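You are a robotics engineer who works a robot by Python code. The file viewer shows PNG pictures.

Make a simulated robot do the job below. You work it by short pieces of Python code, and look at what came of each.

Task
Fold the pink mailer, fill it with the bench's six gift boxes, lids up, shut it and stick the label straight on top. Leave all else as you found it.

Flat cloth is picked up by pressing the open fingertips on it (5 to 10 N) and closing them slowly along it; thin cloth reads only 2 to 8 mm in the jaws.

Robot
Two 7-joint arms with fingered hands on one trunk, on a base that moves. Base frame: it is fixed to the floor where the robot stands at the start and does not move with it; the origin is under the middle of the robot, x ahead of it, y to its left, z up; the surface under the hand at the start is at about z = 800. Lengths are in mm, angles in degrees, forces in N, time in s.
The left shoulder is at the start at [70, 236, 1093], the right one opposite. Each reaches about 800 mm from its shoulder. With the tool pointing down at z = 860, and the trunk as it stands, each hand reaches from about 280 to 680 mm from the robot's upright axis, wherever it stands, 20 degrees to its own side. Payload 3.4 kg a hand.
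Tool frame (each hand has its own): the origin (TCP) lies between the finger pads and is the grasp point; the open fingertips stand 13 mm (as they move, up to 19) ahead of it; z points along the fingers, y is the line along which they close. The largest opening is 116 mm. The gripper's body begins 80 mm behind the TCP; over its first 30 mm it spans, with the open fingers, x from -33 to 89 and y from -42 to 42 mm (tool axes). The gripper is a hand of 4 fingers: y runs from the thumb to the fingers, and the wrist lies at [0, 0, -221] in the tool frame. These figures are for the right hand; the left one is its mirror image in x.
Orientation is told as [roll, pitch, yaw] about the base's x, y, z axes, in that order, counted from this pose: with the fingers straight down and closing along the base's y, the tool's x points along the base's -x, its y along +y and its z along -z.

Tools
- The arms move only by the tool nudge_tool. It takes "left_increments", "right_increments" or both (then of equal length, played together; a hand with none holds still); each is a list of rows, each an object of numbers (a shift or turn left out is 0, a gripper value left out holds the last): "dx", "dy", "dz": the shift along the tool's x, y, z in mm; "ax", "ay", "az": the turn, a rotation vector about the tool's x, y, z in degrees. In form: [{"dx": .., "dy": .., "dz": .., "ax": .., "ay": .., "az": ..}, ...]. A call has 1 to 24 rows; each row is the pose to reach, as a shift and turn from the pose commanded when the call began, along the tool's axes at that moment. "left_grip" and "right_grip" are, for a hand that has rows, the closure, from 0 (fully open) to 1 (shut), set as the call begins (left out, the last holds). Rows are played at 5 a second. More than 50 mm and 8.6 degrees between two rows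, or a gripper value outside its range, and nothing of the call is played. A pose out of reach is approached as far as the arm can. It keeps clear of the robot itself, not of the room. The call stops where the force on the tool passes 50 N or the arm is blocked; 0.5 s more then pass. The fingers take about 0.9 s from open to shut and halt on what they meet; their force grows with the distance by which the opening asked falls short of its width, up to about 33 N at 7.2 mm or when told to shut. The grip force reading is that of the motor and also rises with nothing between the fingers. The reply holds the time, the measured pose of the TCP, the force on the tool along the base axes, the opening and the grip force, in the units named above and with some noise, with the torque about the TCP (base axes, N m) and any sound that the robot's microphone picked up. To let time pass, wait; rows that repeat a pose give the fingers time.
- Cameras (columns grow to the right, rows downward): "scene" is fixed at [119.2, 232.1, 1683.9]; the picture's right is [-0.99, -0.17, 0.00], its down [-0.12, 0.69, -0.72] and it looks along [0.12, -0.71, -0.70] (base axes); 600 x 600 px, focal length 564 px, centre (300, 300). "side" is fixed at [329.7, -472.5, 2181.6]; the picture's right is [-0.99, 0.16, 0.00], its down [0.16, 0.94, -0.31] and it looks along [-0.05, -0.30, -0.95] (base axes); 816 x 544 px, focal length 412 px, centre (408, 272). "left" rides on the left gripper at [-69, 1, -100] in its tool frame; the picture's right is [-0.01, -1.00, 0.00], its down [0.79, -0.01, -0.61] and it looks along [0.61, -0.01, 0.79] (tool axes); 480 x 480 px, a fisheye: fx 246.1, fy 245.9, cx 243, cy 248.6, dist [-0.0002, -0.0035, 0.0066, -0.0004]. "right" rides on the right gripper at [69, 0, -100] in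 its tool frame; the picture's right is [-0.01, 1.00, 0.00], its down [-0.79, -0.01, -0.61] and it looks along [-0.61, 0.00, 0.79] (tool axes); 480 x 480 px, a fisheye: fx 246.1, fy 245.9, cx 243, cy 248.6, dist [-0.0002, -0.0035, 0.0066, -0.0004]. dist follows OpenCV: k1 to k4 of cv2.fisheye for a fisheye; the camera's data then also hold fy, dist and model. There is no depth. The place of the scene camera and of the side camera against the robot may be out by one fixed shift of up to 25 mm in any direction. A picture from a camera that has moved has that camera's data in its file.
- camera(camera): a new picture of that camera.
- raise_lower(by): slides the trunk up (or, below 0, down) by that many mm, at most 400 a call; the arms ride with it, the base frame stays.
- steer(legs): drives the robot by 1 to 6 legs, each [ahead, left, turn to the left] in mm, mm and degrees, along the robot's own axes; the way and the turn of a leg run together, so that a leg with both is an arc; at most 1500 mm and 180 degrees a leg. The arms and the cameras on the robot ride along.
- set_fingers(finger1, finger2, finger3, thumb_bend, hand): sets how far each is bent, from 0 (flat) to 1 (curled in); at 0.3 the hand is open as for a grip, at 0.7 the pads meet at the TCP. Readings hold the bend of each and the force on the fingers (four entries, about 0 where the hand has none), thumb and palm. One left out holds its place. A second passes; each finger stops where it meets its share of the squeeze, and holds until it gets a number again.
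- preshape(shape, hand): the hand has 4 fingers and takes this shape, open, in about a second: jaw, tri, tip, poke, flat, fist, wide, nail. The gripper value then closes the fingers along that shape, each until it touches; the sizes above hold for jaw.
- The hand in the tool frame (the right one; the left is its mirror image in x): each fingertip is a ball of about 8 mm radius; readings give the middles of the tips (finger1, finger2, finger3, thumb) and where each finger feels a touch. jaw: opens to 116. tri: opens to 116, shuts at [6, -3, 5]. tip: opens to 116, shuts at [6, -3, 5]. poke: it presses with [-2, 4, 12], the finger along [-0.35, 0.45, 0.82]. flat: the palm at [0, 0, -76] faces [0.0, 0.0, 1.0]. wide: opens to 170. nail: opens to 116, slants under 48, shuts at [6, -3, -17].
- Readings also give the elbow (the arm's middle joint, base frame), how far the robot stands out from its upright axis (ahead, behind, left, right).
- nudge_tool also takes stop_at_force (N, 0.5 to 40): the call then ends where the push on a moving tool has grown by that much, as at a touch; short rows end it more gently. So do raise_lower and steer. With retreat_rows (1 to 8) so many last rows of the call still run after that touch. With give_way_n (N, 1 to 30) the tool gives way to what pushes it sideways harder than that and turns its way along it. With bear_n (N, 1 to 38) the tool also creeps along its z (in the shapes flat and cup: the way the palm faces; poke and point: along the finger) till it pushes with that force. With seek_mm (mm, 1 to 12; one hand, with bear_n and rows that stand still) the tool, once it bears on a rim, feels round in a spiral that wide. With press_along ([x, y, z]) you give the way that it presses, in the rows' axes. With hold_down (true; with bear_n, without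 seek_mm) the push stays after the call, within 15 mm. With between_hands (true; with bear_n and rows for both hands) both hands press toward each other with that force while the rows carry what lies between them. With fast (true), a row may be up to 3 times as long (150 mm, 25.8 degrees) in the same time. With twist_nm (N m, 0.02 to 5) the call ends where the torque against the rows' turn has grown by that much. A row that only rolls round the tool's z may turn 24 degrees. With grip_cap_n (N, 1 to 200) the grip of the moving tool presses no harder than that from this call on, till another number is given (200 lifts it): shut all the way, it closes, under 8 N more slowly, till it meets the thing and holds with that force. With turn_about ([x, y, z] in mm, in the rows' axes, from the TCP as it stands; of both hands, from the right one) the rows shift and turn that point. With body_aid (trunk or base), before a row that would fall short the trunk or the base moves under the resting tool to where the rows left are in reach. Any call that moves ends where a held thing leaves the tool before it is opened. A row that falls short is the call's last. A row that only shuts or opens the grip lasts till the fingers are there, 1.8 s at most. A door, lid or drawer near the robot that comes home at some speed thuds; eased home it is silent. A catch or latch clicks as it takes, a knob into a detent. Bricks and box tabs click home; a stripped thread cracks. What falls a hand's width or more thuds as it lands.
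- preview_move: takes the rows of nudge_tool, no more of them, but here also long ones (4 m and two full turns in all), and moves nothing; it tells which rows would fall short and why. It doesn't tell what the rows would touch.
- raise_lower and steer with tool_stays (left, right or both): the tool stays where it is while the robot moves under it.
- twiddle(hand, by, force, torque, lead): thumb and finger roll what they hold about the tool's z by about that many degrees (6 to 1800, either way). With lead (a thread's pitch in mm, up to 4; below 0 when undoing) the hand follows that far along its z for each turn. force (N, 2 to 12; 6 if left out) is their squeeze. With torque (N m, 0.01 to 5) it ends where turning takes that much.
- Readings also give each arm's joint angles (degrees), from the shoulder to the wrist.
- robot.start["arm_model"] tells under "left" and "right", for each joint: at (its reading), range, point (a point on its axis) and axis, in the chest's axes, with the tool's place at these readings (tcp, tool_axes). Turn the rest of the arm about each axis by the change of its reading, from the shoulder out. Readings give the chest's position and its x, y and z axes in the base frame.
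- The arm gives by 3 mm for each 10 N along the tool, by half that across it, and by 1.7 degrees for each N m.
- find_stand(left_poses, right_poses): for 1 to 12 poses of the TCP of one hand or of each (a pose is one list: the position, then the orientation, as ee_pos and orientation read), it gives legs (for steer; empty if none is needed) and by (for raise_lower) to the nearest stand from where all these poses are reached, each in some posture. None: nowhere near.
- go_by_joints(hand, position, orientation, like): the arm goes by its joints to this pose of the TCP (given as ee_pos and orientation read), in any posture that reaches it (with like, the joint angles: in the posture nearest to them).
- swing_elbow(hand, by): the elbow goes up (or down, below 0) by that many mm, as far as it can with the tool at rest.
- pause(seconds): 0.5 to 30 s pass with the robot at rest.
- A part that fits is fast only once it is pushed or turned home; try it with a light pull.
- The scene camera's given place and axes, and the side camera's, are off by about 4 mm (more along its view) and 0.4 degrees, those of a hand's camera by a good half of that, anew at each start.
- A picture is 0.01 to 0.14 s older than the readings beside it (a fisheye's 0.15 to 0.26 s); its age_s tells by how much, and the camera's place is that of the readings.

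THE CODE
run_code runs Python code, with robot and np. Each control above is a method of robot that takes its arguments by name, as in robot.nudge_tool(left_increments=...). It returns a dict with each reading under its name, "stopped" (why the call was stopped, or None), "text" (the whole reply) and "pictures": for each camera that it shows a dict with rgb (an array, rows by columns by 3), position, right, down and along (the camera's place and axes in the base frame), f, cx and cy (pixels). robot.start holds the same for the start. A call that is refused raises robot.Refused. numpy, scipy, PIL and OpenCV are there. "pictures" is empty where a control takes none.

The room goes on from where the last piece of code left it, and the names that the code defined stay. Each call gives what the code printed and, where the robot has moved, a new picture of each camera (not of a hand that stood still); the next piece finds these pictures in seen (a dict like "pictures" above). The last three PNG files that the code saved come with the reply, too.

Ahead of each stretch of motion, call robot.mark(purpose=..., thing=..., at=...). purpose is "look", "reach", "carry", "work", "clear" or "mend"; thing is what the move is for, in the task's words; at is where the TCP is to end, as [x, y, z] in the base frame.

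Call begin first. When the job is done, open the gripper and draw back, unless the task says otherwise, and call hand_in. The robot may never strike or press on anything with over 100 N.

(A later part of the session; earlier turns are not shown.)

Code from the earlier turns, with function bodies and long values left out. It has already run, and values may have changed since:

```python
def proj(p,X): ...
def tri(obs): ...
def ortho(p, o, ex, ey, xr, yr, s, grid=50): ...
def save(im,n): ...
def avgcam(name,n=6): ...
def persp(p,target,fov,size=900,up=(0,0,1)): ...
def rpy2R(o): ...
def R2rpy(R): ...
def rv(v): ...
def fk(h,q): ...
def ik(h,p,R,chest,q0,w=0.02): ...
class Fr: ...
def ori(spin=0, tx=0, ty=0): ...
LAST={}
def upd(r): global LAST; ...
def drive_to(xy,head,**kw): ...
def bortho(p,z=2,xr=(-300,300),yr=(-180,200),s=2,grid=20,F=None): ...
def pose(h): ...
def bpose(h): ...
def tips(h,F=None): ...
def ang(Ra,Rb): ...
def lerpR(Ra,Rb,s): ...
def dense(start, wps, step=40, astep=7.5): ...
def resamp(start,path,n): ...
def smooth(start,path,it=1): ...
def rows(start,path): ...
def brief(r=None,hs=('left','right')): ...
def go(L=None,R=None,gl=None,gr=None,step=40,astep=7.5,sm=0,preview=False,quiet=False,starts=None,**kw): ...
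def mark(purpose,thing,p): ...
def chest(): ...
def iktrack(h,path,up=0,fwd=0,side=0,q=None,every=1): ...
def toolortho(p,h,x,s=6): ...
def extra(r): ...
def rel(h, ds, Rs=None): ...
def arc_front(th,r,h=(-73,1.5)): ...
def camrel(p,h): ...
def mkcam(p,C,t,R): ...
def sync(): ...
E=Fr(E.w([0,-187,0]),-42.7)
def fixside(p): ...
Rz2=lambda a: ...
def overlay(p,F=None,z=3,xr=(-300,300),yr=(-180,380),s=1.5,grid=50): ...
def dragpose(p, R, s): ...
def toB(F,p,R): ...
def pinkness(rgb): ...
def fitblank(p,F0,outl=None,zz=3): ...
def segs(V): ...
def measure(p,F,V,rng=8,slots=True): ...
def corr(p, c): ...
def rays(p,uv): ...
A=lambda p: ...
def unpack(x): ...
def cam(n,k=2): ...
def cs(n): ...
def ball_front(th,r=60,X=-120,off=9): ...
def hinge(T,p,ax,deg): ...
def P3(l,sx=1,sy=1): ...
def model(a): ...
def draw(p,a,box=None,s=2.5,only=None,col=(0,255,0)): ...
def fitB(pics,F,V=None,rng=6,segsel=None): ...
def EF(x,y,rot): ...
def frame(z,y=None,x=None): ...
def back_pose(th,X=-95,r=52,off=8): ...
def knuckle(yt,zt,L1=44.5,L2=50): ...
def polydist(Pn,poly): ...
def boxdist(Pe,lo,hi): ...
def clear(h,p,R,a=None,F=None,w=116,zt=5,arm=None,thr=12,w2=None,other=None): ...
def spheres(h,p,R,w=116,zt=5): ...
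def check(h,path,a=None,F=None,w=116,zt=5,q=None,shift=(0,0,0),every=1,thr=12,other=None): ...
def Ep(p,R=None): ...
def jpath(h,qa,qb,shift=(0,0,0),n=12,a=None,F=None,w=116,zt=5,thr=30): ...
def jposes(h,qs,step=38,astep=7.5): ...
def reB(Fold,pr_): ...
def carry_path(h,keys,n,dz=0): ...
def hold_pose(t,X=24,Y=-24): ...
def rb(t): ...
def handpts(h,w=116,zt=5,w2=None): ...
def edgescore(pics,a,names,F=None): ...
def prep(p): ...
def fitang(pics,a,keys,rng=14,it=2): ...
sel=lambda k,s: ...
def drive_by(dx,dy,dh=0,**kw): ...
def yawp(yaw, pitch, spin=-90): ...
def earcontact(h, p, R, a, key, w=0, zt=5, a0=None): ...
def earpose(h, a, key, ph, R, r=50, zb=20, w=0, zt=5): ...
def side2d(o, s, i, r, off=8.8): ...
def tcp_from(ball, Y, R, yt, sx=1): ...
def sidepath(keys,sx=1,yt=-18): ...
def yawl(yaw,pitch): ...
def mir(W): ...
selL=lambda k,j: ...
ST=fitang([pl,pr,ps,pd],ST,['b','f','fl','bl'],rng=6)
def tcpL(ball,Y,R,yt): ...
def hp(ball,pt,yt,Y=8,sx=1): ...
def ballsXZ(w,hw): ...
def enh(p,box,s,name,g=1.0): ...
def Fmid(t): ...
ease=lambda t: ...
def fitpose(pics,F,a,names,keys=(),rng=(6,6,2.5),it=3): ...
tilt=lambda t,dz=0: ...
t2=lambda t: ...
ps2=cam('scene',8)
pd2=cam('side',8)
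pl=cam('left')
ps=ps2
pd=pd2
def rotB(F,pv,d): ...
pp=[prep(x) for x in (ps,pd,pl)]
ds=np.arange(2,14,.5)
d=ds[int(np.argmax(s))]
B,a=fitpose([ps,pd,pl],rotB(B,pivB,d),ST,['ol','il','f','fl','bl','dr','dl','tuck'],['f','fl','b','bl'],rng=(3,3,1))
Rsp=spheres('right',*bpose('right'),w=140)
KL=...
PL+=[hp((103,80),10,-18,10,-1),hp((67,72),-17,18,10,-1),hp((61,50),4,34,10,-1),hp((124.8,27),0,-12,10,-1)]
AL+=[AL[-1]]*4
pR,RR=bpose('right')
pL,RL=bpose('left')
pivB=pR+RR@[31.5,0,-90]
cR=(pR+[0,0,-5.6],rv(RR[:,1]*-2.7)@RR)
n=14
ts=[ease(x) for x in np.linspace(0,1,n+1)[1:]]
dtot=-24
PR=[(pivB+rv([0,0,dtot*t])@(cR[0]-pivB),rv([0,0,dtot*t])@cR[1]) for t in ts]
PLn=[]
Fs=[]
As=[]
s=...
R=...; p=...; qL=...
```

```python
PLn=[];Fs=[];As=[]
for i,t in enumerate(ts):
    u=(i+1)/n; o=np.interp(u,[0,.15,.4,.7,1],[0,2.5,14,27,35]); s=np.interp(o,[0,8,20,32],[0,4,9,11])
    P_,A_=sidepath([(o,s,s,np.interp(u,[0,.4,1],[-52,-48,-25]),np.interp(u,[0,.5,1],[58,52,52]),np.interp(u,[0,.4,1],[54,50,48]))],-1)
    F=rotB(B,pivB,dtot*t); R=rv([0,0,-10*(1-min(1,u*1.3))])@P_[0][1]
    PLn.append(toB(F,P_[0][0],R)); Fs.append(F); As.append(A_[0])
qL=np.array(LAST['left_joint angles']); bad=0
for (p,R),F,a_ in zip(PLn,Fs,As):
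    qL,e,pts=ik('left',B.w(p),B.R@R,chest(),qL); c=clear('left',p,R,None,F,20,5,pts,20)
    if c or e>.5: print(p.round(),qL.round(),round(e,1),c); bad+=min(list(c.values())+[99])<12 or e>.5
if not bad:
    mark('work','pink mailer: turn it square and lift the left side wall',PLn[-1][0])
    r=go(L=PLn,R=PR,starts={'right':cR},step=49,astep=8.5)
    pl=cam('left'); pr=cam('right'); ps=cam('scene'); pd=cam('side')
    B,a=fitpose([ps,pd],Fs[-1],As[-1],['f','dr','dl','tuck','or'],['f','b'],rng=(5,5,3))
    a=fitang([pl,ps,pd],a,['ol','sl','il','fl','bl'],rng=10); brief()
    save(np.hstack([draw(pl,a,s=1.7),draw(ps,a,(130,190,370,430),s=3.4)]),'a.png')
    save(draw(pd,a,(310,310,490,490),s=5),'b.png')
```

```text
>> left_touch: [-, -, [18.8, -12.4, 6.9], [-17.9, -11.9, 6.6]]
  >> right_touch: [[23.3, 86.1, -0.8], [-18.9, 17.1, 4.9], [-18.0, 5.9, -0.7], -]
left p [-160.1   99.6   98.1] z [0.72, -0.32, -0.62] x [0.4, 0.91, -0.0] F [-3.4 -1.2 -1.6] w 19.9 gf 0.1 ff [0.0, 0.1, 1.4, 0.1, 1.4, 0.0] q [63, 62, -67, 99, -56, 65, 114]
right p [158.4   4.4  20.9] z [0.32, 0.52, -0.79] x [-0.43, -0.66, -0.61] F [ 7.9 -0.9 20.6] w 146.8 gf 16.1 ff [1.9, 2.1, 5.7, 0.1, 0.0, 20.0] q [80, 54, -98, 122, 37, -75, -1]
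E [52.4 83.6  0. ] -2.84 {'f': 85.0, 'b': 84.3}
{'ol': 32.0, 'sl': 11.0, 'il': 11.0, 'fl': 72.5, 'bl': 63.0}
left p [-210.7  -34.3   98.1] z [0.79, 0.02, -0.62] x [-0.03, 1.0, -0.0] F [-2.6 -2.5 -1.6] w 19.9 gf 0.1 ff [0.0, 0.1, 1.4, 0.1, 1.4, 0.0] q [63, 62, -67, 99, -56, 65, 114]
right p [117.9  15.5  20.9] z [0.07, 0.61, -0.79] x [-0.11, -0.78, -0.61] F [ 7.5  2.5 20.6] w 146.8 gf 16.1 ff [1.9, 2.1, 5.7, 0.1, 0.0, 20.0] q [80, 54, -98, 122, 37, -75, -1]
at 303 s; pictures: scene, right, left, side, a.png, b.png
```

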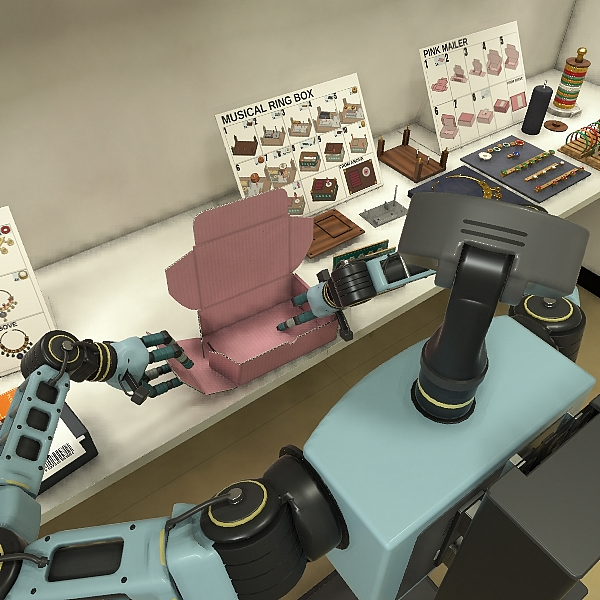

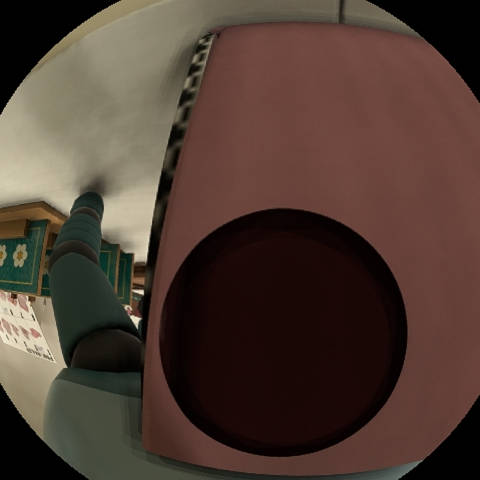

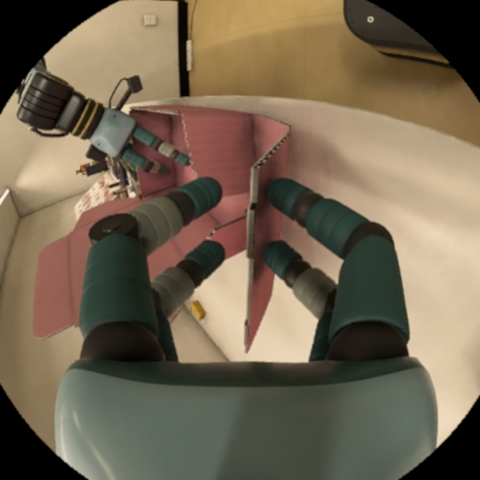

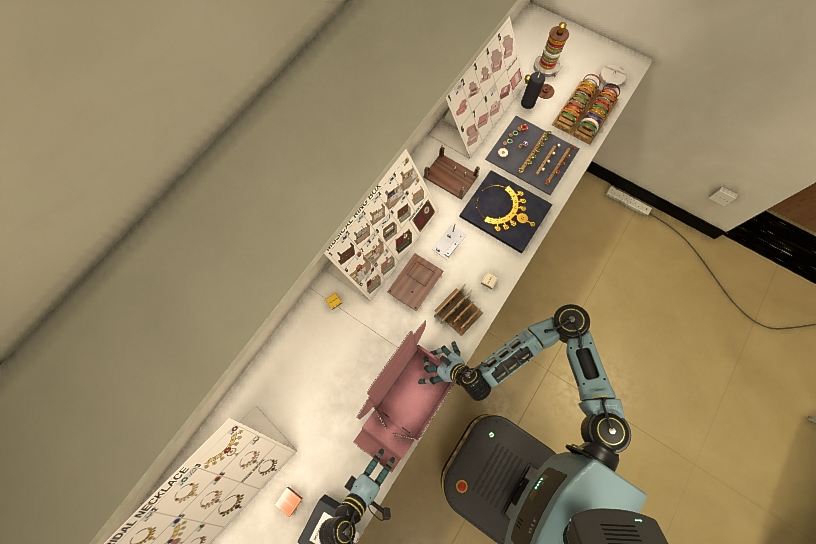

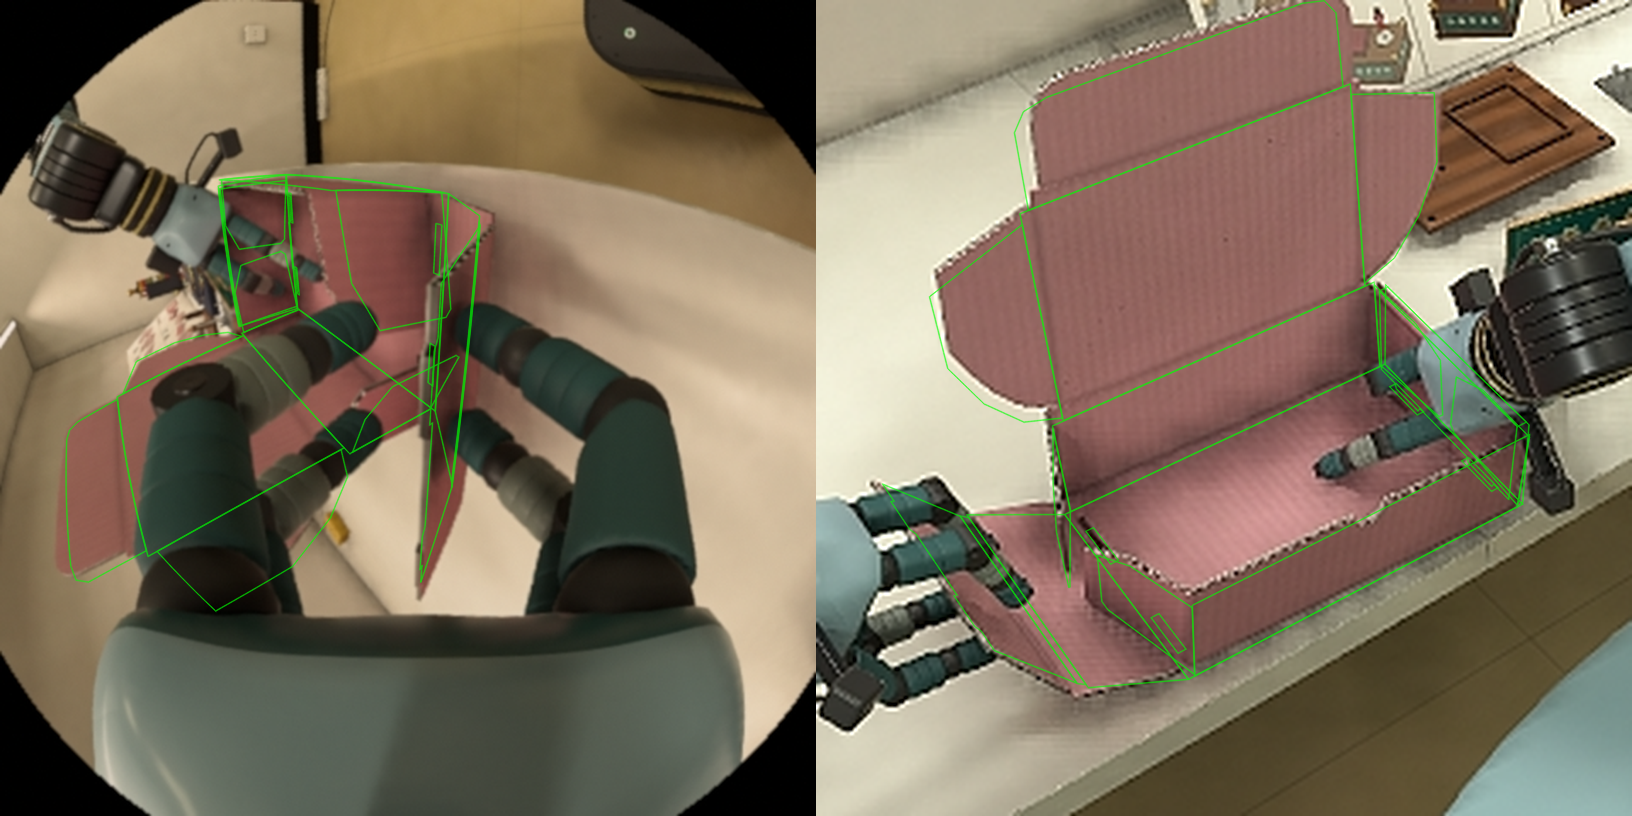

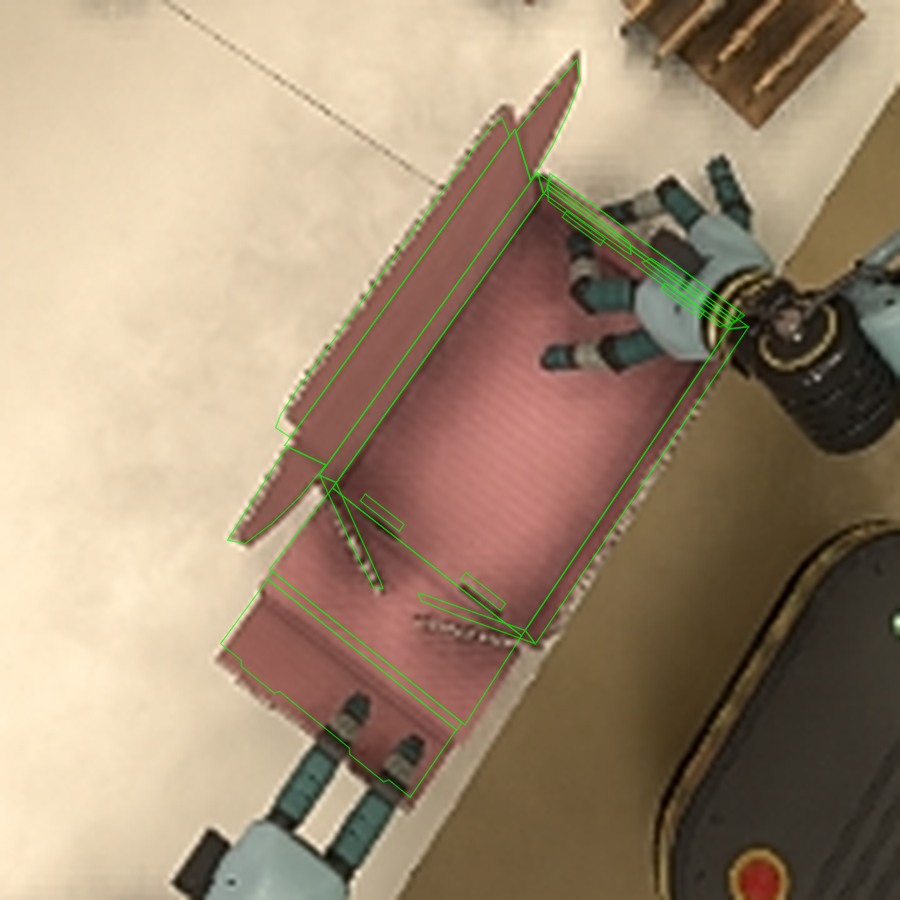

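```python
pl=cam('left',4); ps=cam('scene',4); pd=cam('side',4)
def tiltright(a,t):  # box tipped about its right bottom edge by t degrees (left end up)
    c=np.array([116.8,0,1.4]); d=c-rv([0,t,0])@c; return dict(a,ty=t,x=d[0],z=d[2])
best=None
for t in (1,2,3,4,5):
    F=EF(46,82,-2.8); aa=tiltright(dict(a,ol=22,sl=18,il=16,fl=63,bl=63,f=83,b=83),t)
    import io,contextlib
    with contextlib.redirect_stdout(io.StringIO()):
        F,aa=fitpose([ps,pd,pl],F,aa,['f','dr','dl','tuck'],['f','b'],rng=(4,4,2),it=2)
        aa=fitang([pl,ps,pd],aa,['ol','sl','il','fl','bl'],rng=8)
    sc=edgescore([prep(x) for x in (ps,pd,pl)],aa,['f','dr','dl','tuck','ol','il','fl','bl'],F)
    print(t,round(sc),E.l(F.o).round(1),round(F.head-E.head,1),{k:aa[k] for k in ('f','b','ol','sl','il','fl','bl')})
    if best is None or sc>best[0]: best=(sc,F,aa)
B,a=best[1:]
save(np.hstack([draw(pl,a,(120,90,330,370),s=3.2),draw(ps,a,(160,310,270,410),s=8.96)]),'a.png')
enh(ps,(165,315,255,405),11,'b.png',0.8)
```

```text
1 708 [52.  81.7  0. ] -2.3 {'f': 87.0, 'b': 84.0, 'ol': 23.0, 'sl': 19.0, 'il': 16.0, 'fl': 65.5, 'bl': 62.5}
2 793 [50.3 82.1  0. ] -2.5 {'f': 89.5, 'b': 84.0, 'ol': 21.0, 'sl': 18.5, 'il': 16.0, 'fl': 62.5, 'bl': 62.0}
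3 818 [47.3 81.3  0. ] -1.8 {'f': 88.0, 'b': 84.0, 'ol': 19.0, 'sl': 18.0, 'il': 16.0, 'fl': 61.0, 'bl': 66.5}
4 786 [45.5 78.7  0. ] -1.6 {'f': 89.5, 'b': 83.5, 'ol': 17.0, 'sl': 18.0, 'il': 16.0, 'fl': 62.0, 'bl': 61.0}
5 721 [40.2 80.3  0. ] -1.5 {'f': 87.5, 'b': 84.0, 'ol': 14.0, 'sl': 19.0, 'il': 16.0, 'fl': 62.0, 'bl': 60.5}
at 303 s; pictures: a.png, b.png
```

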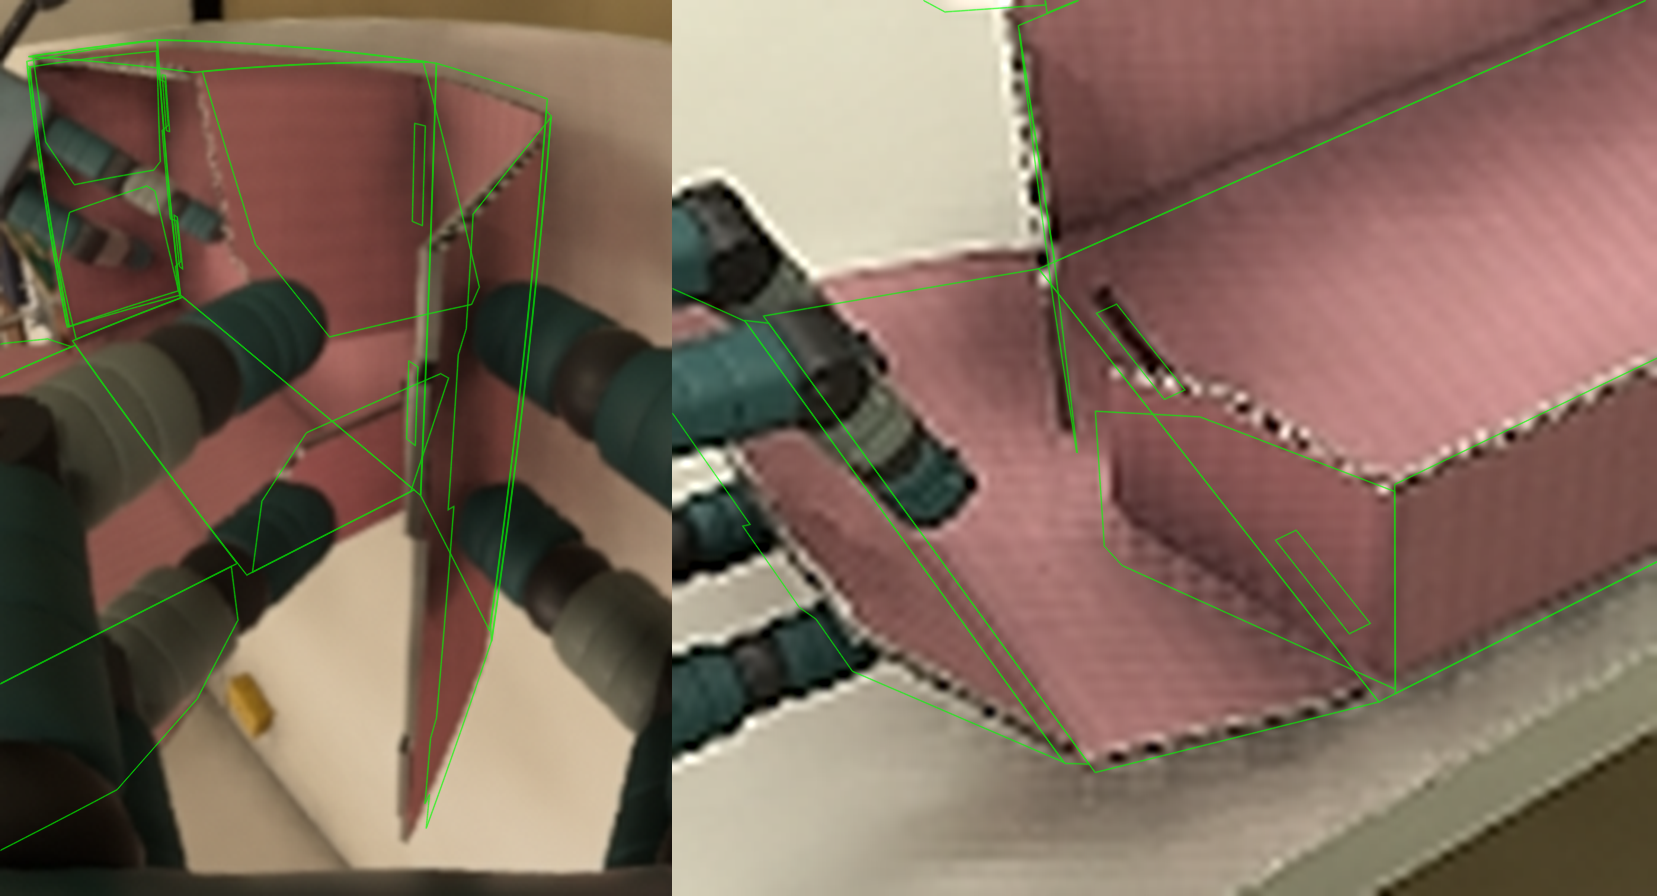

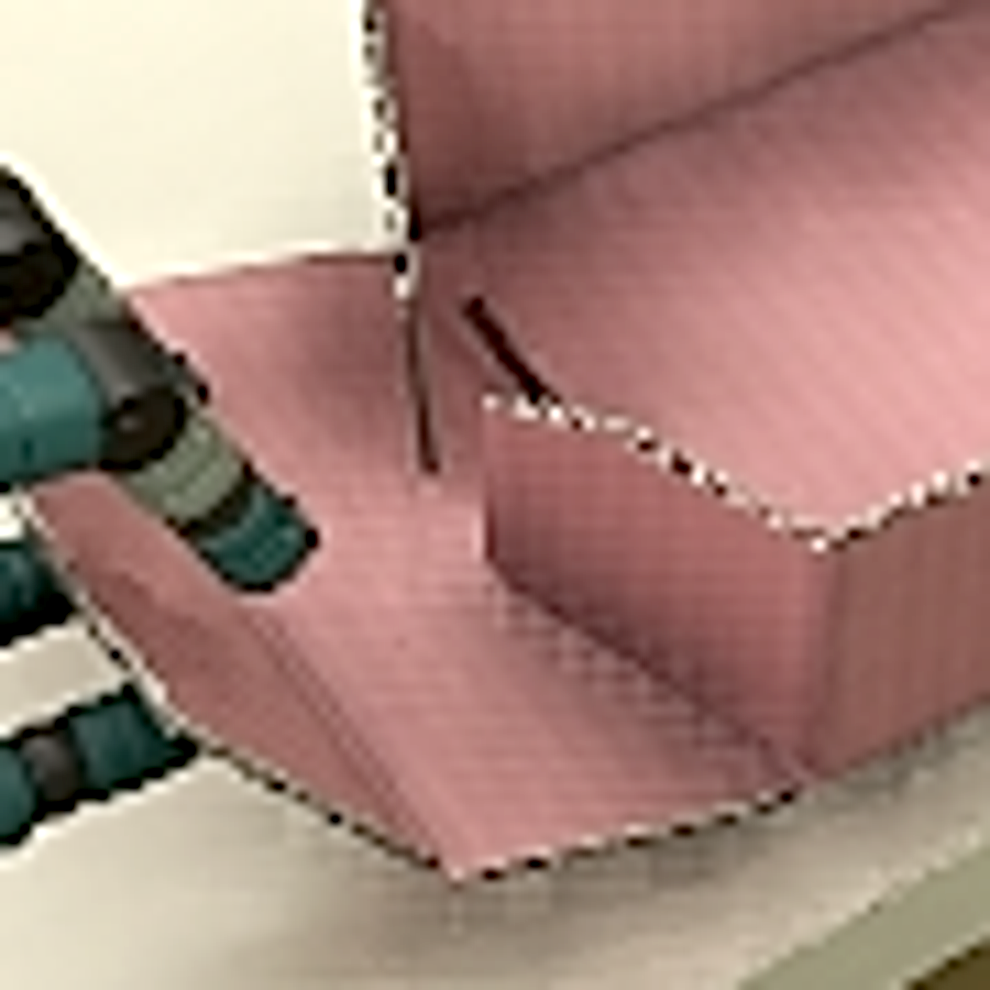

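```python
from scipy.optimize import minimize
pp=[prep(x) for x in (ps,pd,pl)]
ks=['f','b','ol','sl','il','fl','bl']; F0=EF(47,81,-1.9)
def mkstate(x):
    F=Fr(F0.w([x[0],x[1],0]),F0.head+x[2]); aa=tiltright(dict(ST,**dict(zip(ks,x[4:]))),x[3]); return F,aa
def cost(x):
    F,aa=mkstate(x); return -edgescore(pp,aa,['f','dr','dl','tuck','ol','il','fl','bl'],F)
bestx=None
for x0 in ([0,0,0,3.5,82,83.5,19,18,17,62,62],[1,2,0,4,81,83,18,18,17,64,64],[-1,1,-.6,3.3,83,84,20,19,18,61,61]):
    s=minimize(cost,x0,method='Powell',bounds=[(-6,6),(-6,8),(-2.5,2),(2,5.5),(78,86),(79,87),(13,26),(12,24),(12,24),(55,72),(55,72)],options=dict(xtol=.1,ftol=1e-3,maxfev=900))
    print(round(s.fun),s.x.round(1))
    if bestx is None or s.fun<bestx.fun: bestx=s
B,aT=mkstate(bestx.x); M,T=model(aT)
print(M['fl'].round(),M['bl'].round(),M['il'][[0,1,3]].round())
p,R=bpose('left'); print(p,[ (p+R@np.array(t)).round(1) for t in LAST['left_fingertips']])
save(np.hstack([draw(pl,aT,(120,90,330,370),s=3.2),draw(ps,aT,(160,310,270,410),s=8.96)]),'a.png')
```

```text
-887 [ 0.2  1.6 -0.1  3.6 82.4 84.3 18.8 18.6 16.5 61.9 65.3]
-883 [-1.   2.7  0.2  3.7 81.5 84.7 20.6 16.5 15.  62.2 66. ]
-902 [ 0.6  3.3  0.2  3.3 81.2 84.8 18.6 17.4 19.2 62.1 68. ]
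[[-111.  -74.   17.]
 [-108.  -84.   81.]
 [-129.  -44.   85.]
 [-141.  -20.   76.]
 [-143.  -13.   33.]
 [-142.  -16.   29.]] [[-111.   74.   17.]
 [-108.   79.   81.]
 [-125.   38.   83.]
 [-135.   13.   73.]
 [-137.    9.   29.]
 [-136.   13.   25.]] [[-184.   71.   46.]
 [-218.   68.  101.]
 [-220.   51.  104.]]
[-206.6  -30.6   98.1] [array([-192.6,  -49.4,  110.1]), array([-192.2,  -12.1,  108.9]), array([-214.2,  -10.8,   81. ]), array([-214.3,  -48.9,   80.5])]
at 303 s; pictures: a.png
```

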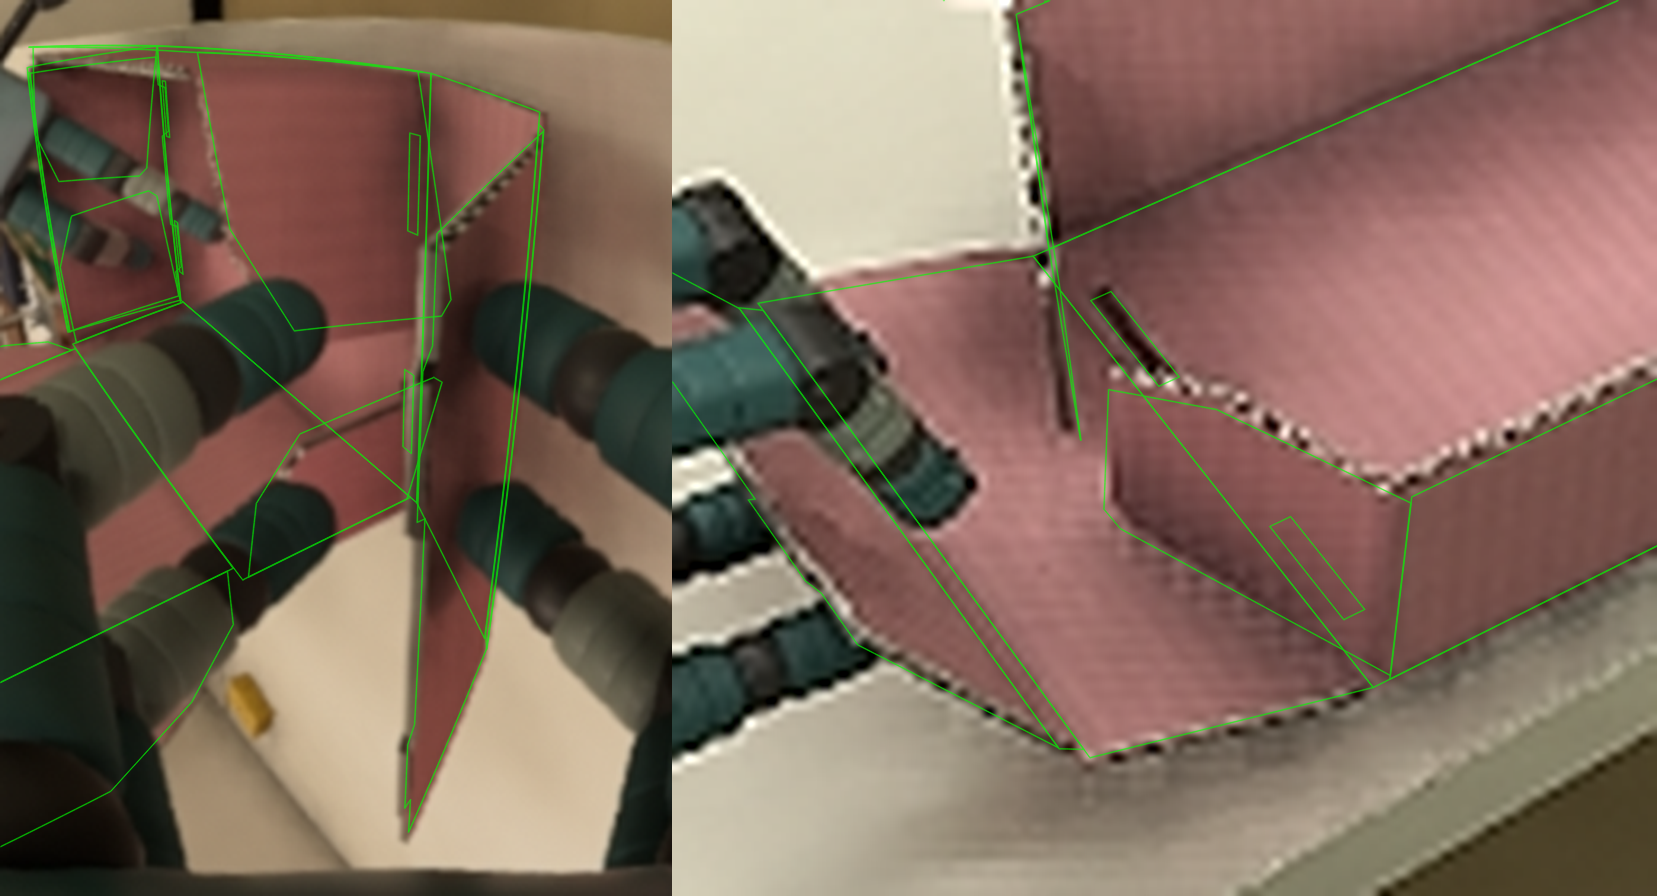

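```python
def fing2d(p,R,w,side):
    yt=w/2+8; k=knuckle(yt,5); t=np.array([yt,5.]); b=np.array([31.,-80]); out=[]
    for s in np.linspace(0,1,14): q=t+(k-t)*s; out.append((*(p+R@[0,side*q[0],q[1]])[[0,2]],8+2.5*s))
    for s in np.linspace(0,1,12)[1:]: q=k+(b-k)*s; out.append((*(p+R@[0,side*q[0],q[1]])[[0,2]],10.5))
    return np.array(out)
def segd(C,a,b):
    d=b-a; t=np.clip((C[:,:2]-a)@d/(d@d),0,1); return np.linalg.norm(C[:,:2]-a-t[:,None]*d,axis=1)-C[:,2]-0.8,t
def flapstate(p,R,w,aa):
    Co=fing2d(p,R,w,-1); Ci=fing2d(p,R,w,1); last=None
    for be in np.arange(75,-5,-1.):
        M,_=model(dict(aa,sl=be/2,il=be/2)); h3=M['il'][0][[0,2]]; e=M['il'][3][[0,2]]
        d,t=segd(Co,h3,e)
        if d.min()<0:
            if last is not None: return dict(beta=be,k=int(d.argmin()),r=round(69*t[d.argmin()]),inner=round(segd(Ci,h3,e)[0].min()),itip=Ci[0,:2].round().tolist())
        elif segd(Ci,h3,e)[0].min()>0: last=be
S=bpose('left'); print(flapstate(*S,20,aT))
WK=[((-196,-18,92),yawl(0,38)),((-186,-7,86),yawl(0,22)),((-184,-3,78),yawl(0,10)),((-185,-3,68),yawl(0,2))]
for p,R in dense(S,WK,10): print(p.round(),flapstate(p,R,50,aT),{k:v for k,v in clear('left',p,R,aT,w=50,thr=8).items() if k[-2:] in('fl','bl','ol','dl')})
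q=check('left',dense(S,WK)+[(np.array([-168,-3,80.]),yawl(0,2))],None,w=50,other=spheres('right',*bpose('right'),w=140),every=3)
```

```text
{'beta': np.float64(38.0), 'k': 0, 'r': 45, 'inner': 16, 'itip': [-192.0, 109.0]}
[-201.  -24.   95.] {'beta': np.float64(22.0), 'k': 0, 'r': 43, 'inner': 49, 'itip': [-174.0, 115.0]} {}
[-196.  -18.   92.] {'beta': np.float64(23.0), 'k': 0, 'r': 40, 'inner': 48, 'itip': [-167.0, 108.0]} {}
[-193.  -14.   90.] {'beta': np.float64(25.0), 'k': 0, 'r': 39, 'inner': 47, 'itip': [-162.0, 104.0]} {}
[-189.  -11.   88.] {'beta': np.float64(26.0), 'k': 0, 'r': 39, 'inner': 47, 'itip': [-158.0, 99.0]} {}
[-186.   -7.   86.] {'beta': np.float64(29.0), 'k': 0, 'r': 38, 'inner': 46, 'itip': [-154.0, 94.0]} {}
[-185.   -5.   82.] {'beta': np.float64(29.0), 'k': 8, 'r': 68, 'inner': 42, 'itip': [-152.0, 86.0]} {'tip-fl': 6}
[-184.   -3.   78.] {'beta': np.float64(31.0), 'k': 9, 'r': 69, 'inner': 38, 'itip': [-151.0, 79.0]} {'fing-fl': 6, 'tip-fl': 1}
[-184.   -3.   73.] {'beta': np.float64(31.0), 'k': 9, 'r': 69, 'inner': 33, 'itip': [-151.0, 71.0]} {'fing-fl': 0, 'tip-fl': 2, 'fing-bl': 7, 'tip-bl': 8}
[-185.   -3.   68.] {'beta': np.float64(32.0), 'k': 10, 'r': 69, 'inner': 29, 'itip': [-152.0, 64.0]} {'fing-fl': -3, 'tip-fl': 2, 'fing-bl': 4}
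0 [-201.  -24.   95.] [68, 58, -69, 99, -64, 67, 121]  {}
3 [-189.  -11.   88.] [78, 49, -76, 97, -78, 77, 135]  {}
6 [-184.   -3.   78.] [85, 38, -83, 92, -88, 87, 143]  {}
9 [-168.   -3.   80.] [88, 31, -85, 89, -91, 92, 148]  {}
at 303 s; pictures: none, as the robot has not moved
```

```python
WK=[((-196,-24,97),yawl(0,45)),((-190,-16,92),yawl(0,36)),((-184,-7,87),yawl(0,22)),((-184,-3,78),yawl(0,10)),((-185,-3,65),yawl(0,2))]
mark('work','pink mailer: push the left ears in over the side wall',(-167,-3,69))
r=go(L=WK,gl=1-50/116,step=12)
if np.linalg.norm(LAST['left_force'])<7:
    r=go(L=[((-167,-3,69),yawl(0,2),4)],stop_at_force=8)
pl=cam('left',3); ps=cam('scene',3); pd=cam('side',3)
pp=[prep(x) for x in (ps,pd,pl)]; F0=B
def fitstate(x0s,bounds):
    bx=None
    for x0 in x0s:
        s=minimize(cost,x0,method='Powell',bounds=bounds,options=dict(xtol=.1,ftol=1e-3,maxfev=700)); print(round(s.fun),s.x.round(1))
        if bx is None or s.fun<bx.fun: bx=s
    return mkstate(bx.x)
B,aT=fitstate([[0,0,0,2,83,84,32,14,14,78,78],[0,0,0,1,84,85,36,12,12,80,80]],[(-6,6),(-6,6),(-2,2),(0,5),(79,88),(80,88),(18,45),(6,30),(6,30),(60,92),(60,92)])
brief(hs=['right'])
save(np.hstack([draw(pl,aT,s=1.7),draw(ps,aT,(140,270,280,410),s=816/140)]),'a.png')
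```

```text
>> left_touch: [-, -, [18.9, -33.9, -19.5], [-19.2, -33.7, -19.8]]
  >> right_touch: [-, [-19.2, 15.8, 6.4], [-18.5, 5.5, -0.6], -]
left p [-186.4   -1.6   65.6] z [0.04, 0.01, -1.0] x [0.0, 1.0, 0.01] F [-1.7  0.9  0.7] w 49.8 gf 0.0 ff [0.0, 0.0, 0.8, 0.1, 0.7, 0.0] q [86, 34, -85, 92, -93, 90, 146]
  >> left_touch: [-, -, [18.5, -26.7, 2.7], [-19.2, -27.0, 3.6]]
  >> right_touch: [-, [-18.8, 16.0, 6.1], [-17.6, 6.1, -1.0], -]
left p [-166.    -3.1   69.9] z [0.03, -0.01, -1.0] x [-0.0, 1.0, -0.01] F [-4.2  1.6  1. ] w 50.7 gf 0.1 ff [0.3, 0.1, 1.2, 0.0, 1.4, 0.0] q [86, 31, -85, 90, -92, 92, 148]
-678 [-5.3 -1.8 -0.3  0.5 86.5 84.8 28.4 29.5 20.1 72.3 78.5]
-692 [-4.9 -0.9 -0.   0.5 85.7 85.1 24.9 29.1 24.4 72.9 78.2]
right p [125.   13.2  19.2] z [0.09, 0.61, -0.79] x [-0.12, -0.78, -0.62] F [ 1.   2.5 19.3] w 145.5 gf 14.8 ff [0.0, 4.0, 6.3, 0.0, 0.0, 19.0] q [80, 53, -98, 122, 37, -76, -1]
at 307 s; pictures: scene, left, side, a.png
```

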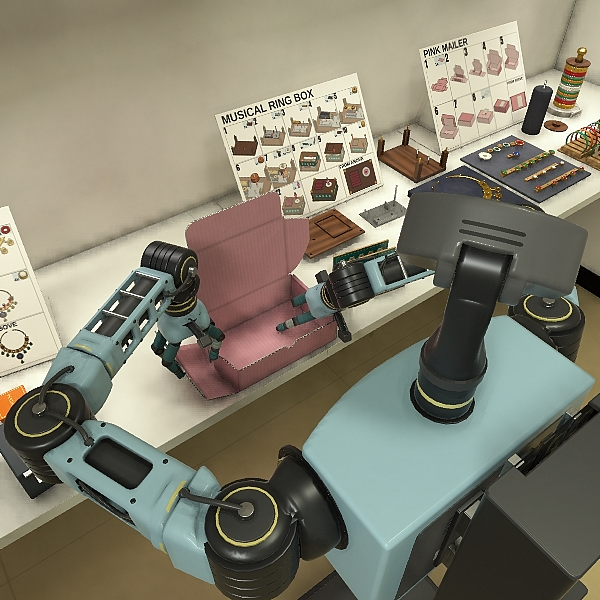

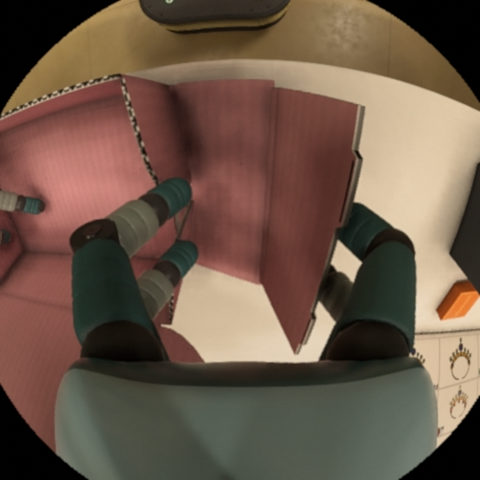

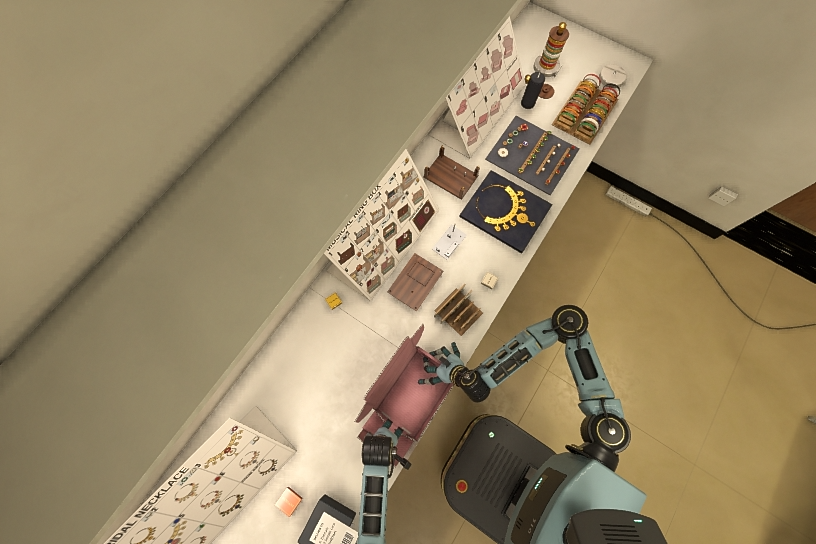

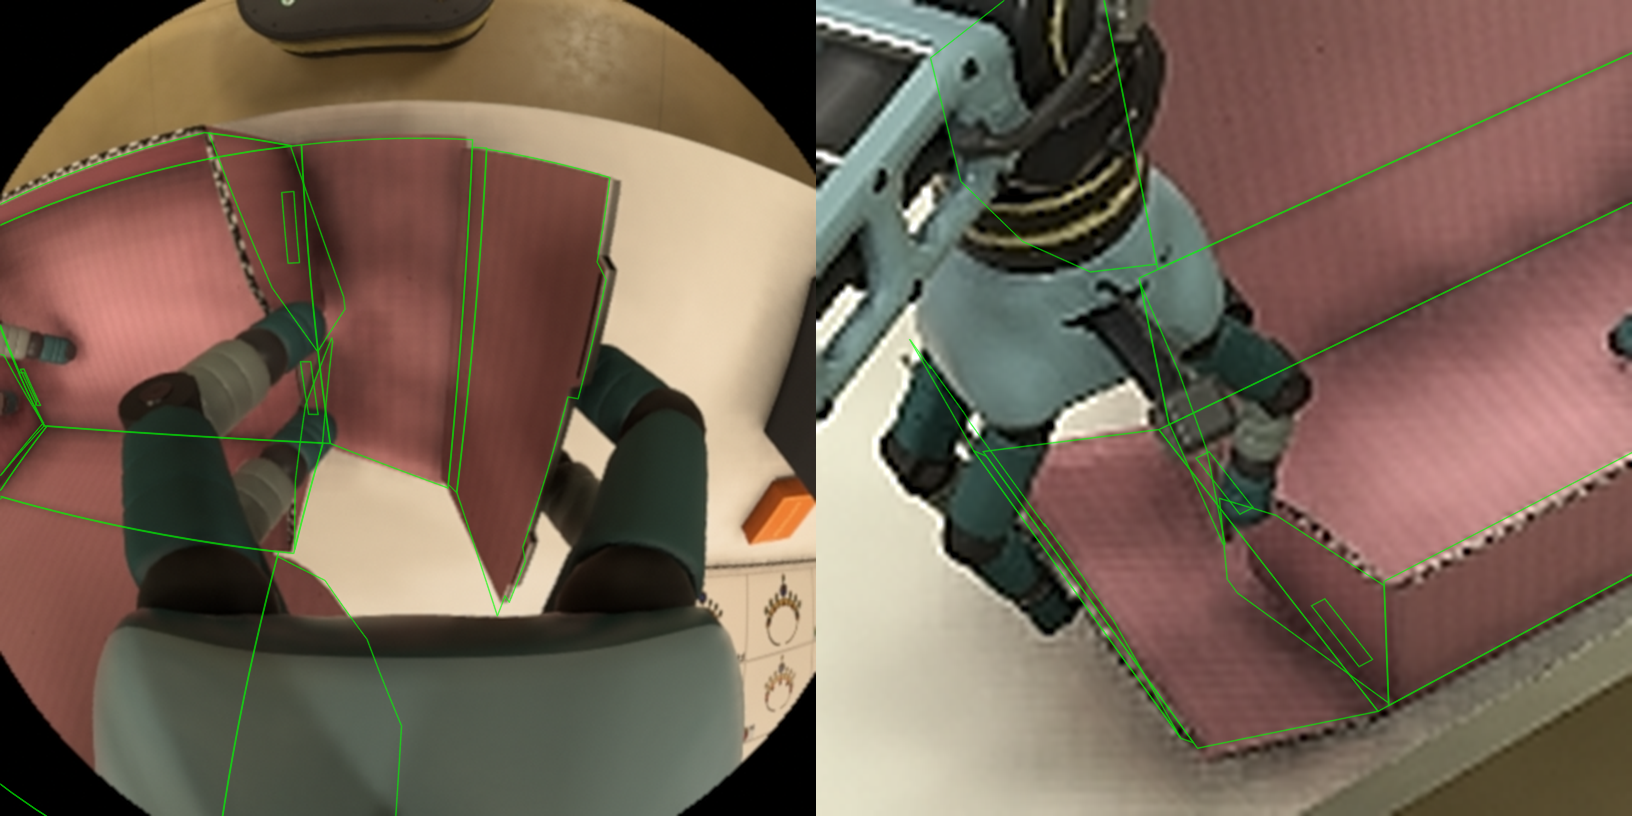

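```python
ST.update({k:aT[k] for k in ('f','b','fl','bl')}); ST.update(f=84,fl=79)
S=bpose('left'); print(S[0])
K1=[(33,26,22,-2,3,36),(41,24,20,-1,8,38),(50,22,18,0,16,41),(60,22,18,0,26,44),(70,22,18,0,34,45),(80,22,18,0,40,46)]
PL,AL=sidepath(K1,-1,yt=-33)
for (p,R),a_ in zip(PL,AL):
    M,_=model(a_); Ci=fing2d(p,R,50,1); Co=fing2d(p,R,50,-1)
    print(p.round(),Ci[0,:2].round(),[round(segd(C,M[k][0][[0,2]],M[k][j][[0,2]])[0].min(),1) for C in (Co,Ci) for k,j in (('il',3),('ol',1))],{k:v for k,v in clear('left',p,R,a_,w=50,thr=6).items() if k[-2:] in('fl','bl','dl')})
q=check('left',PL,None,w=50,other=spheres('right',*bpose('right'),w=140),every=3)
mark('work','pink mailer: lift the left side wall',PL[-1][0])
r=go(L=PL,stop_at_force=7,step=20)
pl=cam('left',2); ps=cam('scene',2); pd=cam('side',2)
B,a=fitpose([ps,pd],B,AL[-1],['f','dr','dl','tuck'],['f','b'],rng=(4,4,1.5))
a=fitang([pl,ps,pd],a,['ol','sl','il','fl','bl'],rng=10); brief(hs=['right'])
save(np.hstack([draw(pl,a,s=1.7),draw(ps,a,(140,220,360,440),s=816/220)]),'a.png')
```

```text
[-161.1   -2.4   69.9]
[-158.   -2.   86.] [-125.   83.] [np.float64(-0.0), np.float64(34.7), np.float64(48.0), np.float64(53.7)] {}
[-151.   -1.  100.] [-117.   99.] [np.float64(-0.0), np.float64(36.7), np.float64(48.3), np.float64(63.7)] {}
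[-140.    0.  116.] [-107.  120.] [np.float64(-0.0), np.float64(39.6), np.float64(45.8), np.float64(75.1)] {}
[-125.    0.  132.] [-93. 142.] [np.float64(-0.0), np.float64(42.5), np.float64(37.9), np.float64(89.8)] {}
[-108.    0.  141.] [-77. 155.] [np.float64(0.0), np.float64(43.5), np.float64(33.2), np.float64(99.5)] {}
[-89.   0. 145.] [-61. 163.] [np.float64(0.0), np.float64(44.5), np.float64(32.6), np.float64(106.0)] {}
0 [-158.   -2.   86.] [87, 30, -84, 89, -91, 92, 148]  {}
3 [-125.    0.  132.] [83, 37, -74, 92, -80, 81, 143]  {}
5 [-89.   0. 145.] [77, 38, -69, 92, -75, 72, 140]  {}
  >> right_touch: [-, [-18.9, 16.9, 6.6], [-18.3, 6.3, -1.5], -]
left p [-90.4  -0.5 145.7] z [0.64, 0.0, -0.77] x [0.0, 1.0, 0.0] F [ 0.3 -1.   0.4] w 49.3 gf 0.0 ff [0.0, 0.1, 0.0, 0.1, 0.1, 0.1] q [77, 39, -68, 93, -75, 72, 140]
E [45.3 83.6  0. ] -1.52 {'f': 85.3, 'b': 85.1}
{'ol': 71.0, 'sl': 20.5, 'il': 18.5, 'fl': 72.5, 'bl': 70.21516259969069}
right p [122.7  12.3  19.3] z [0.09, 0.61, -0.79] x [-0.12, -0.78, -0.62] F [-0.1  1.  18.8] w 148.7 gf 14.0 ff [0.0, 3.6, 5.1, 0.0, 0.0, 18.7] q [80, 53, -98, 122, 37, -76, -1]
at 312 s; pictures: scene, right, left, side, a.png
```

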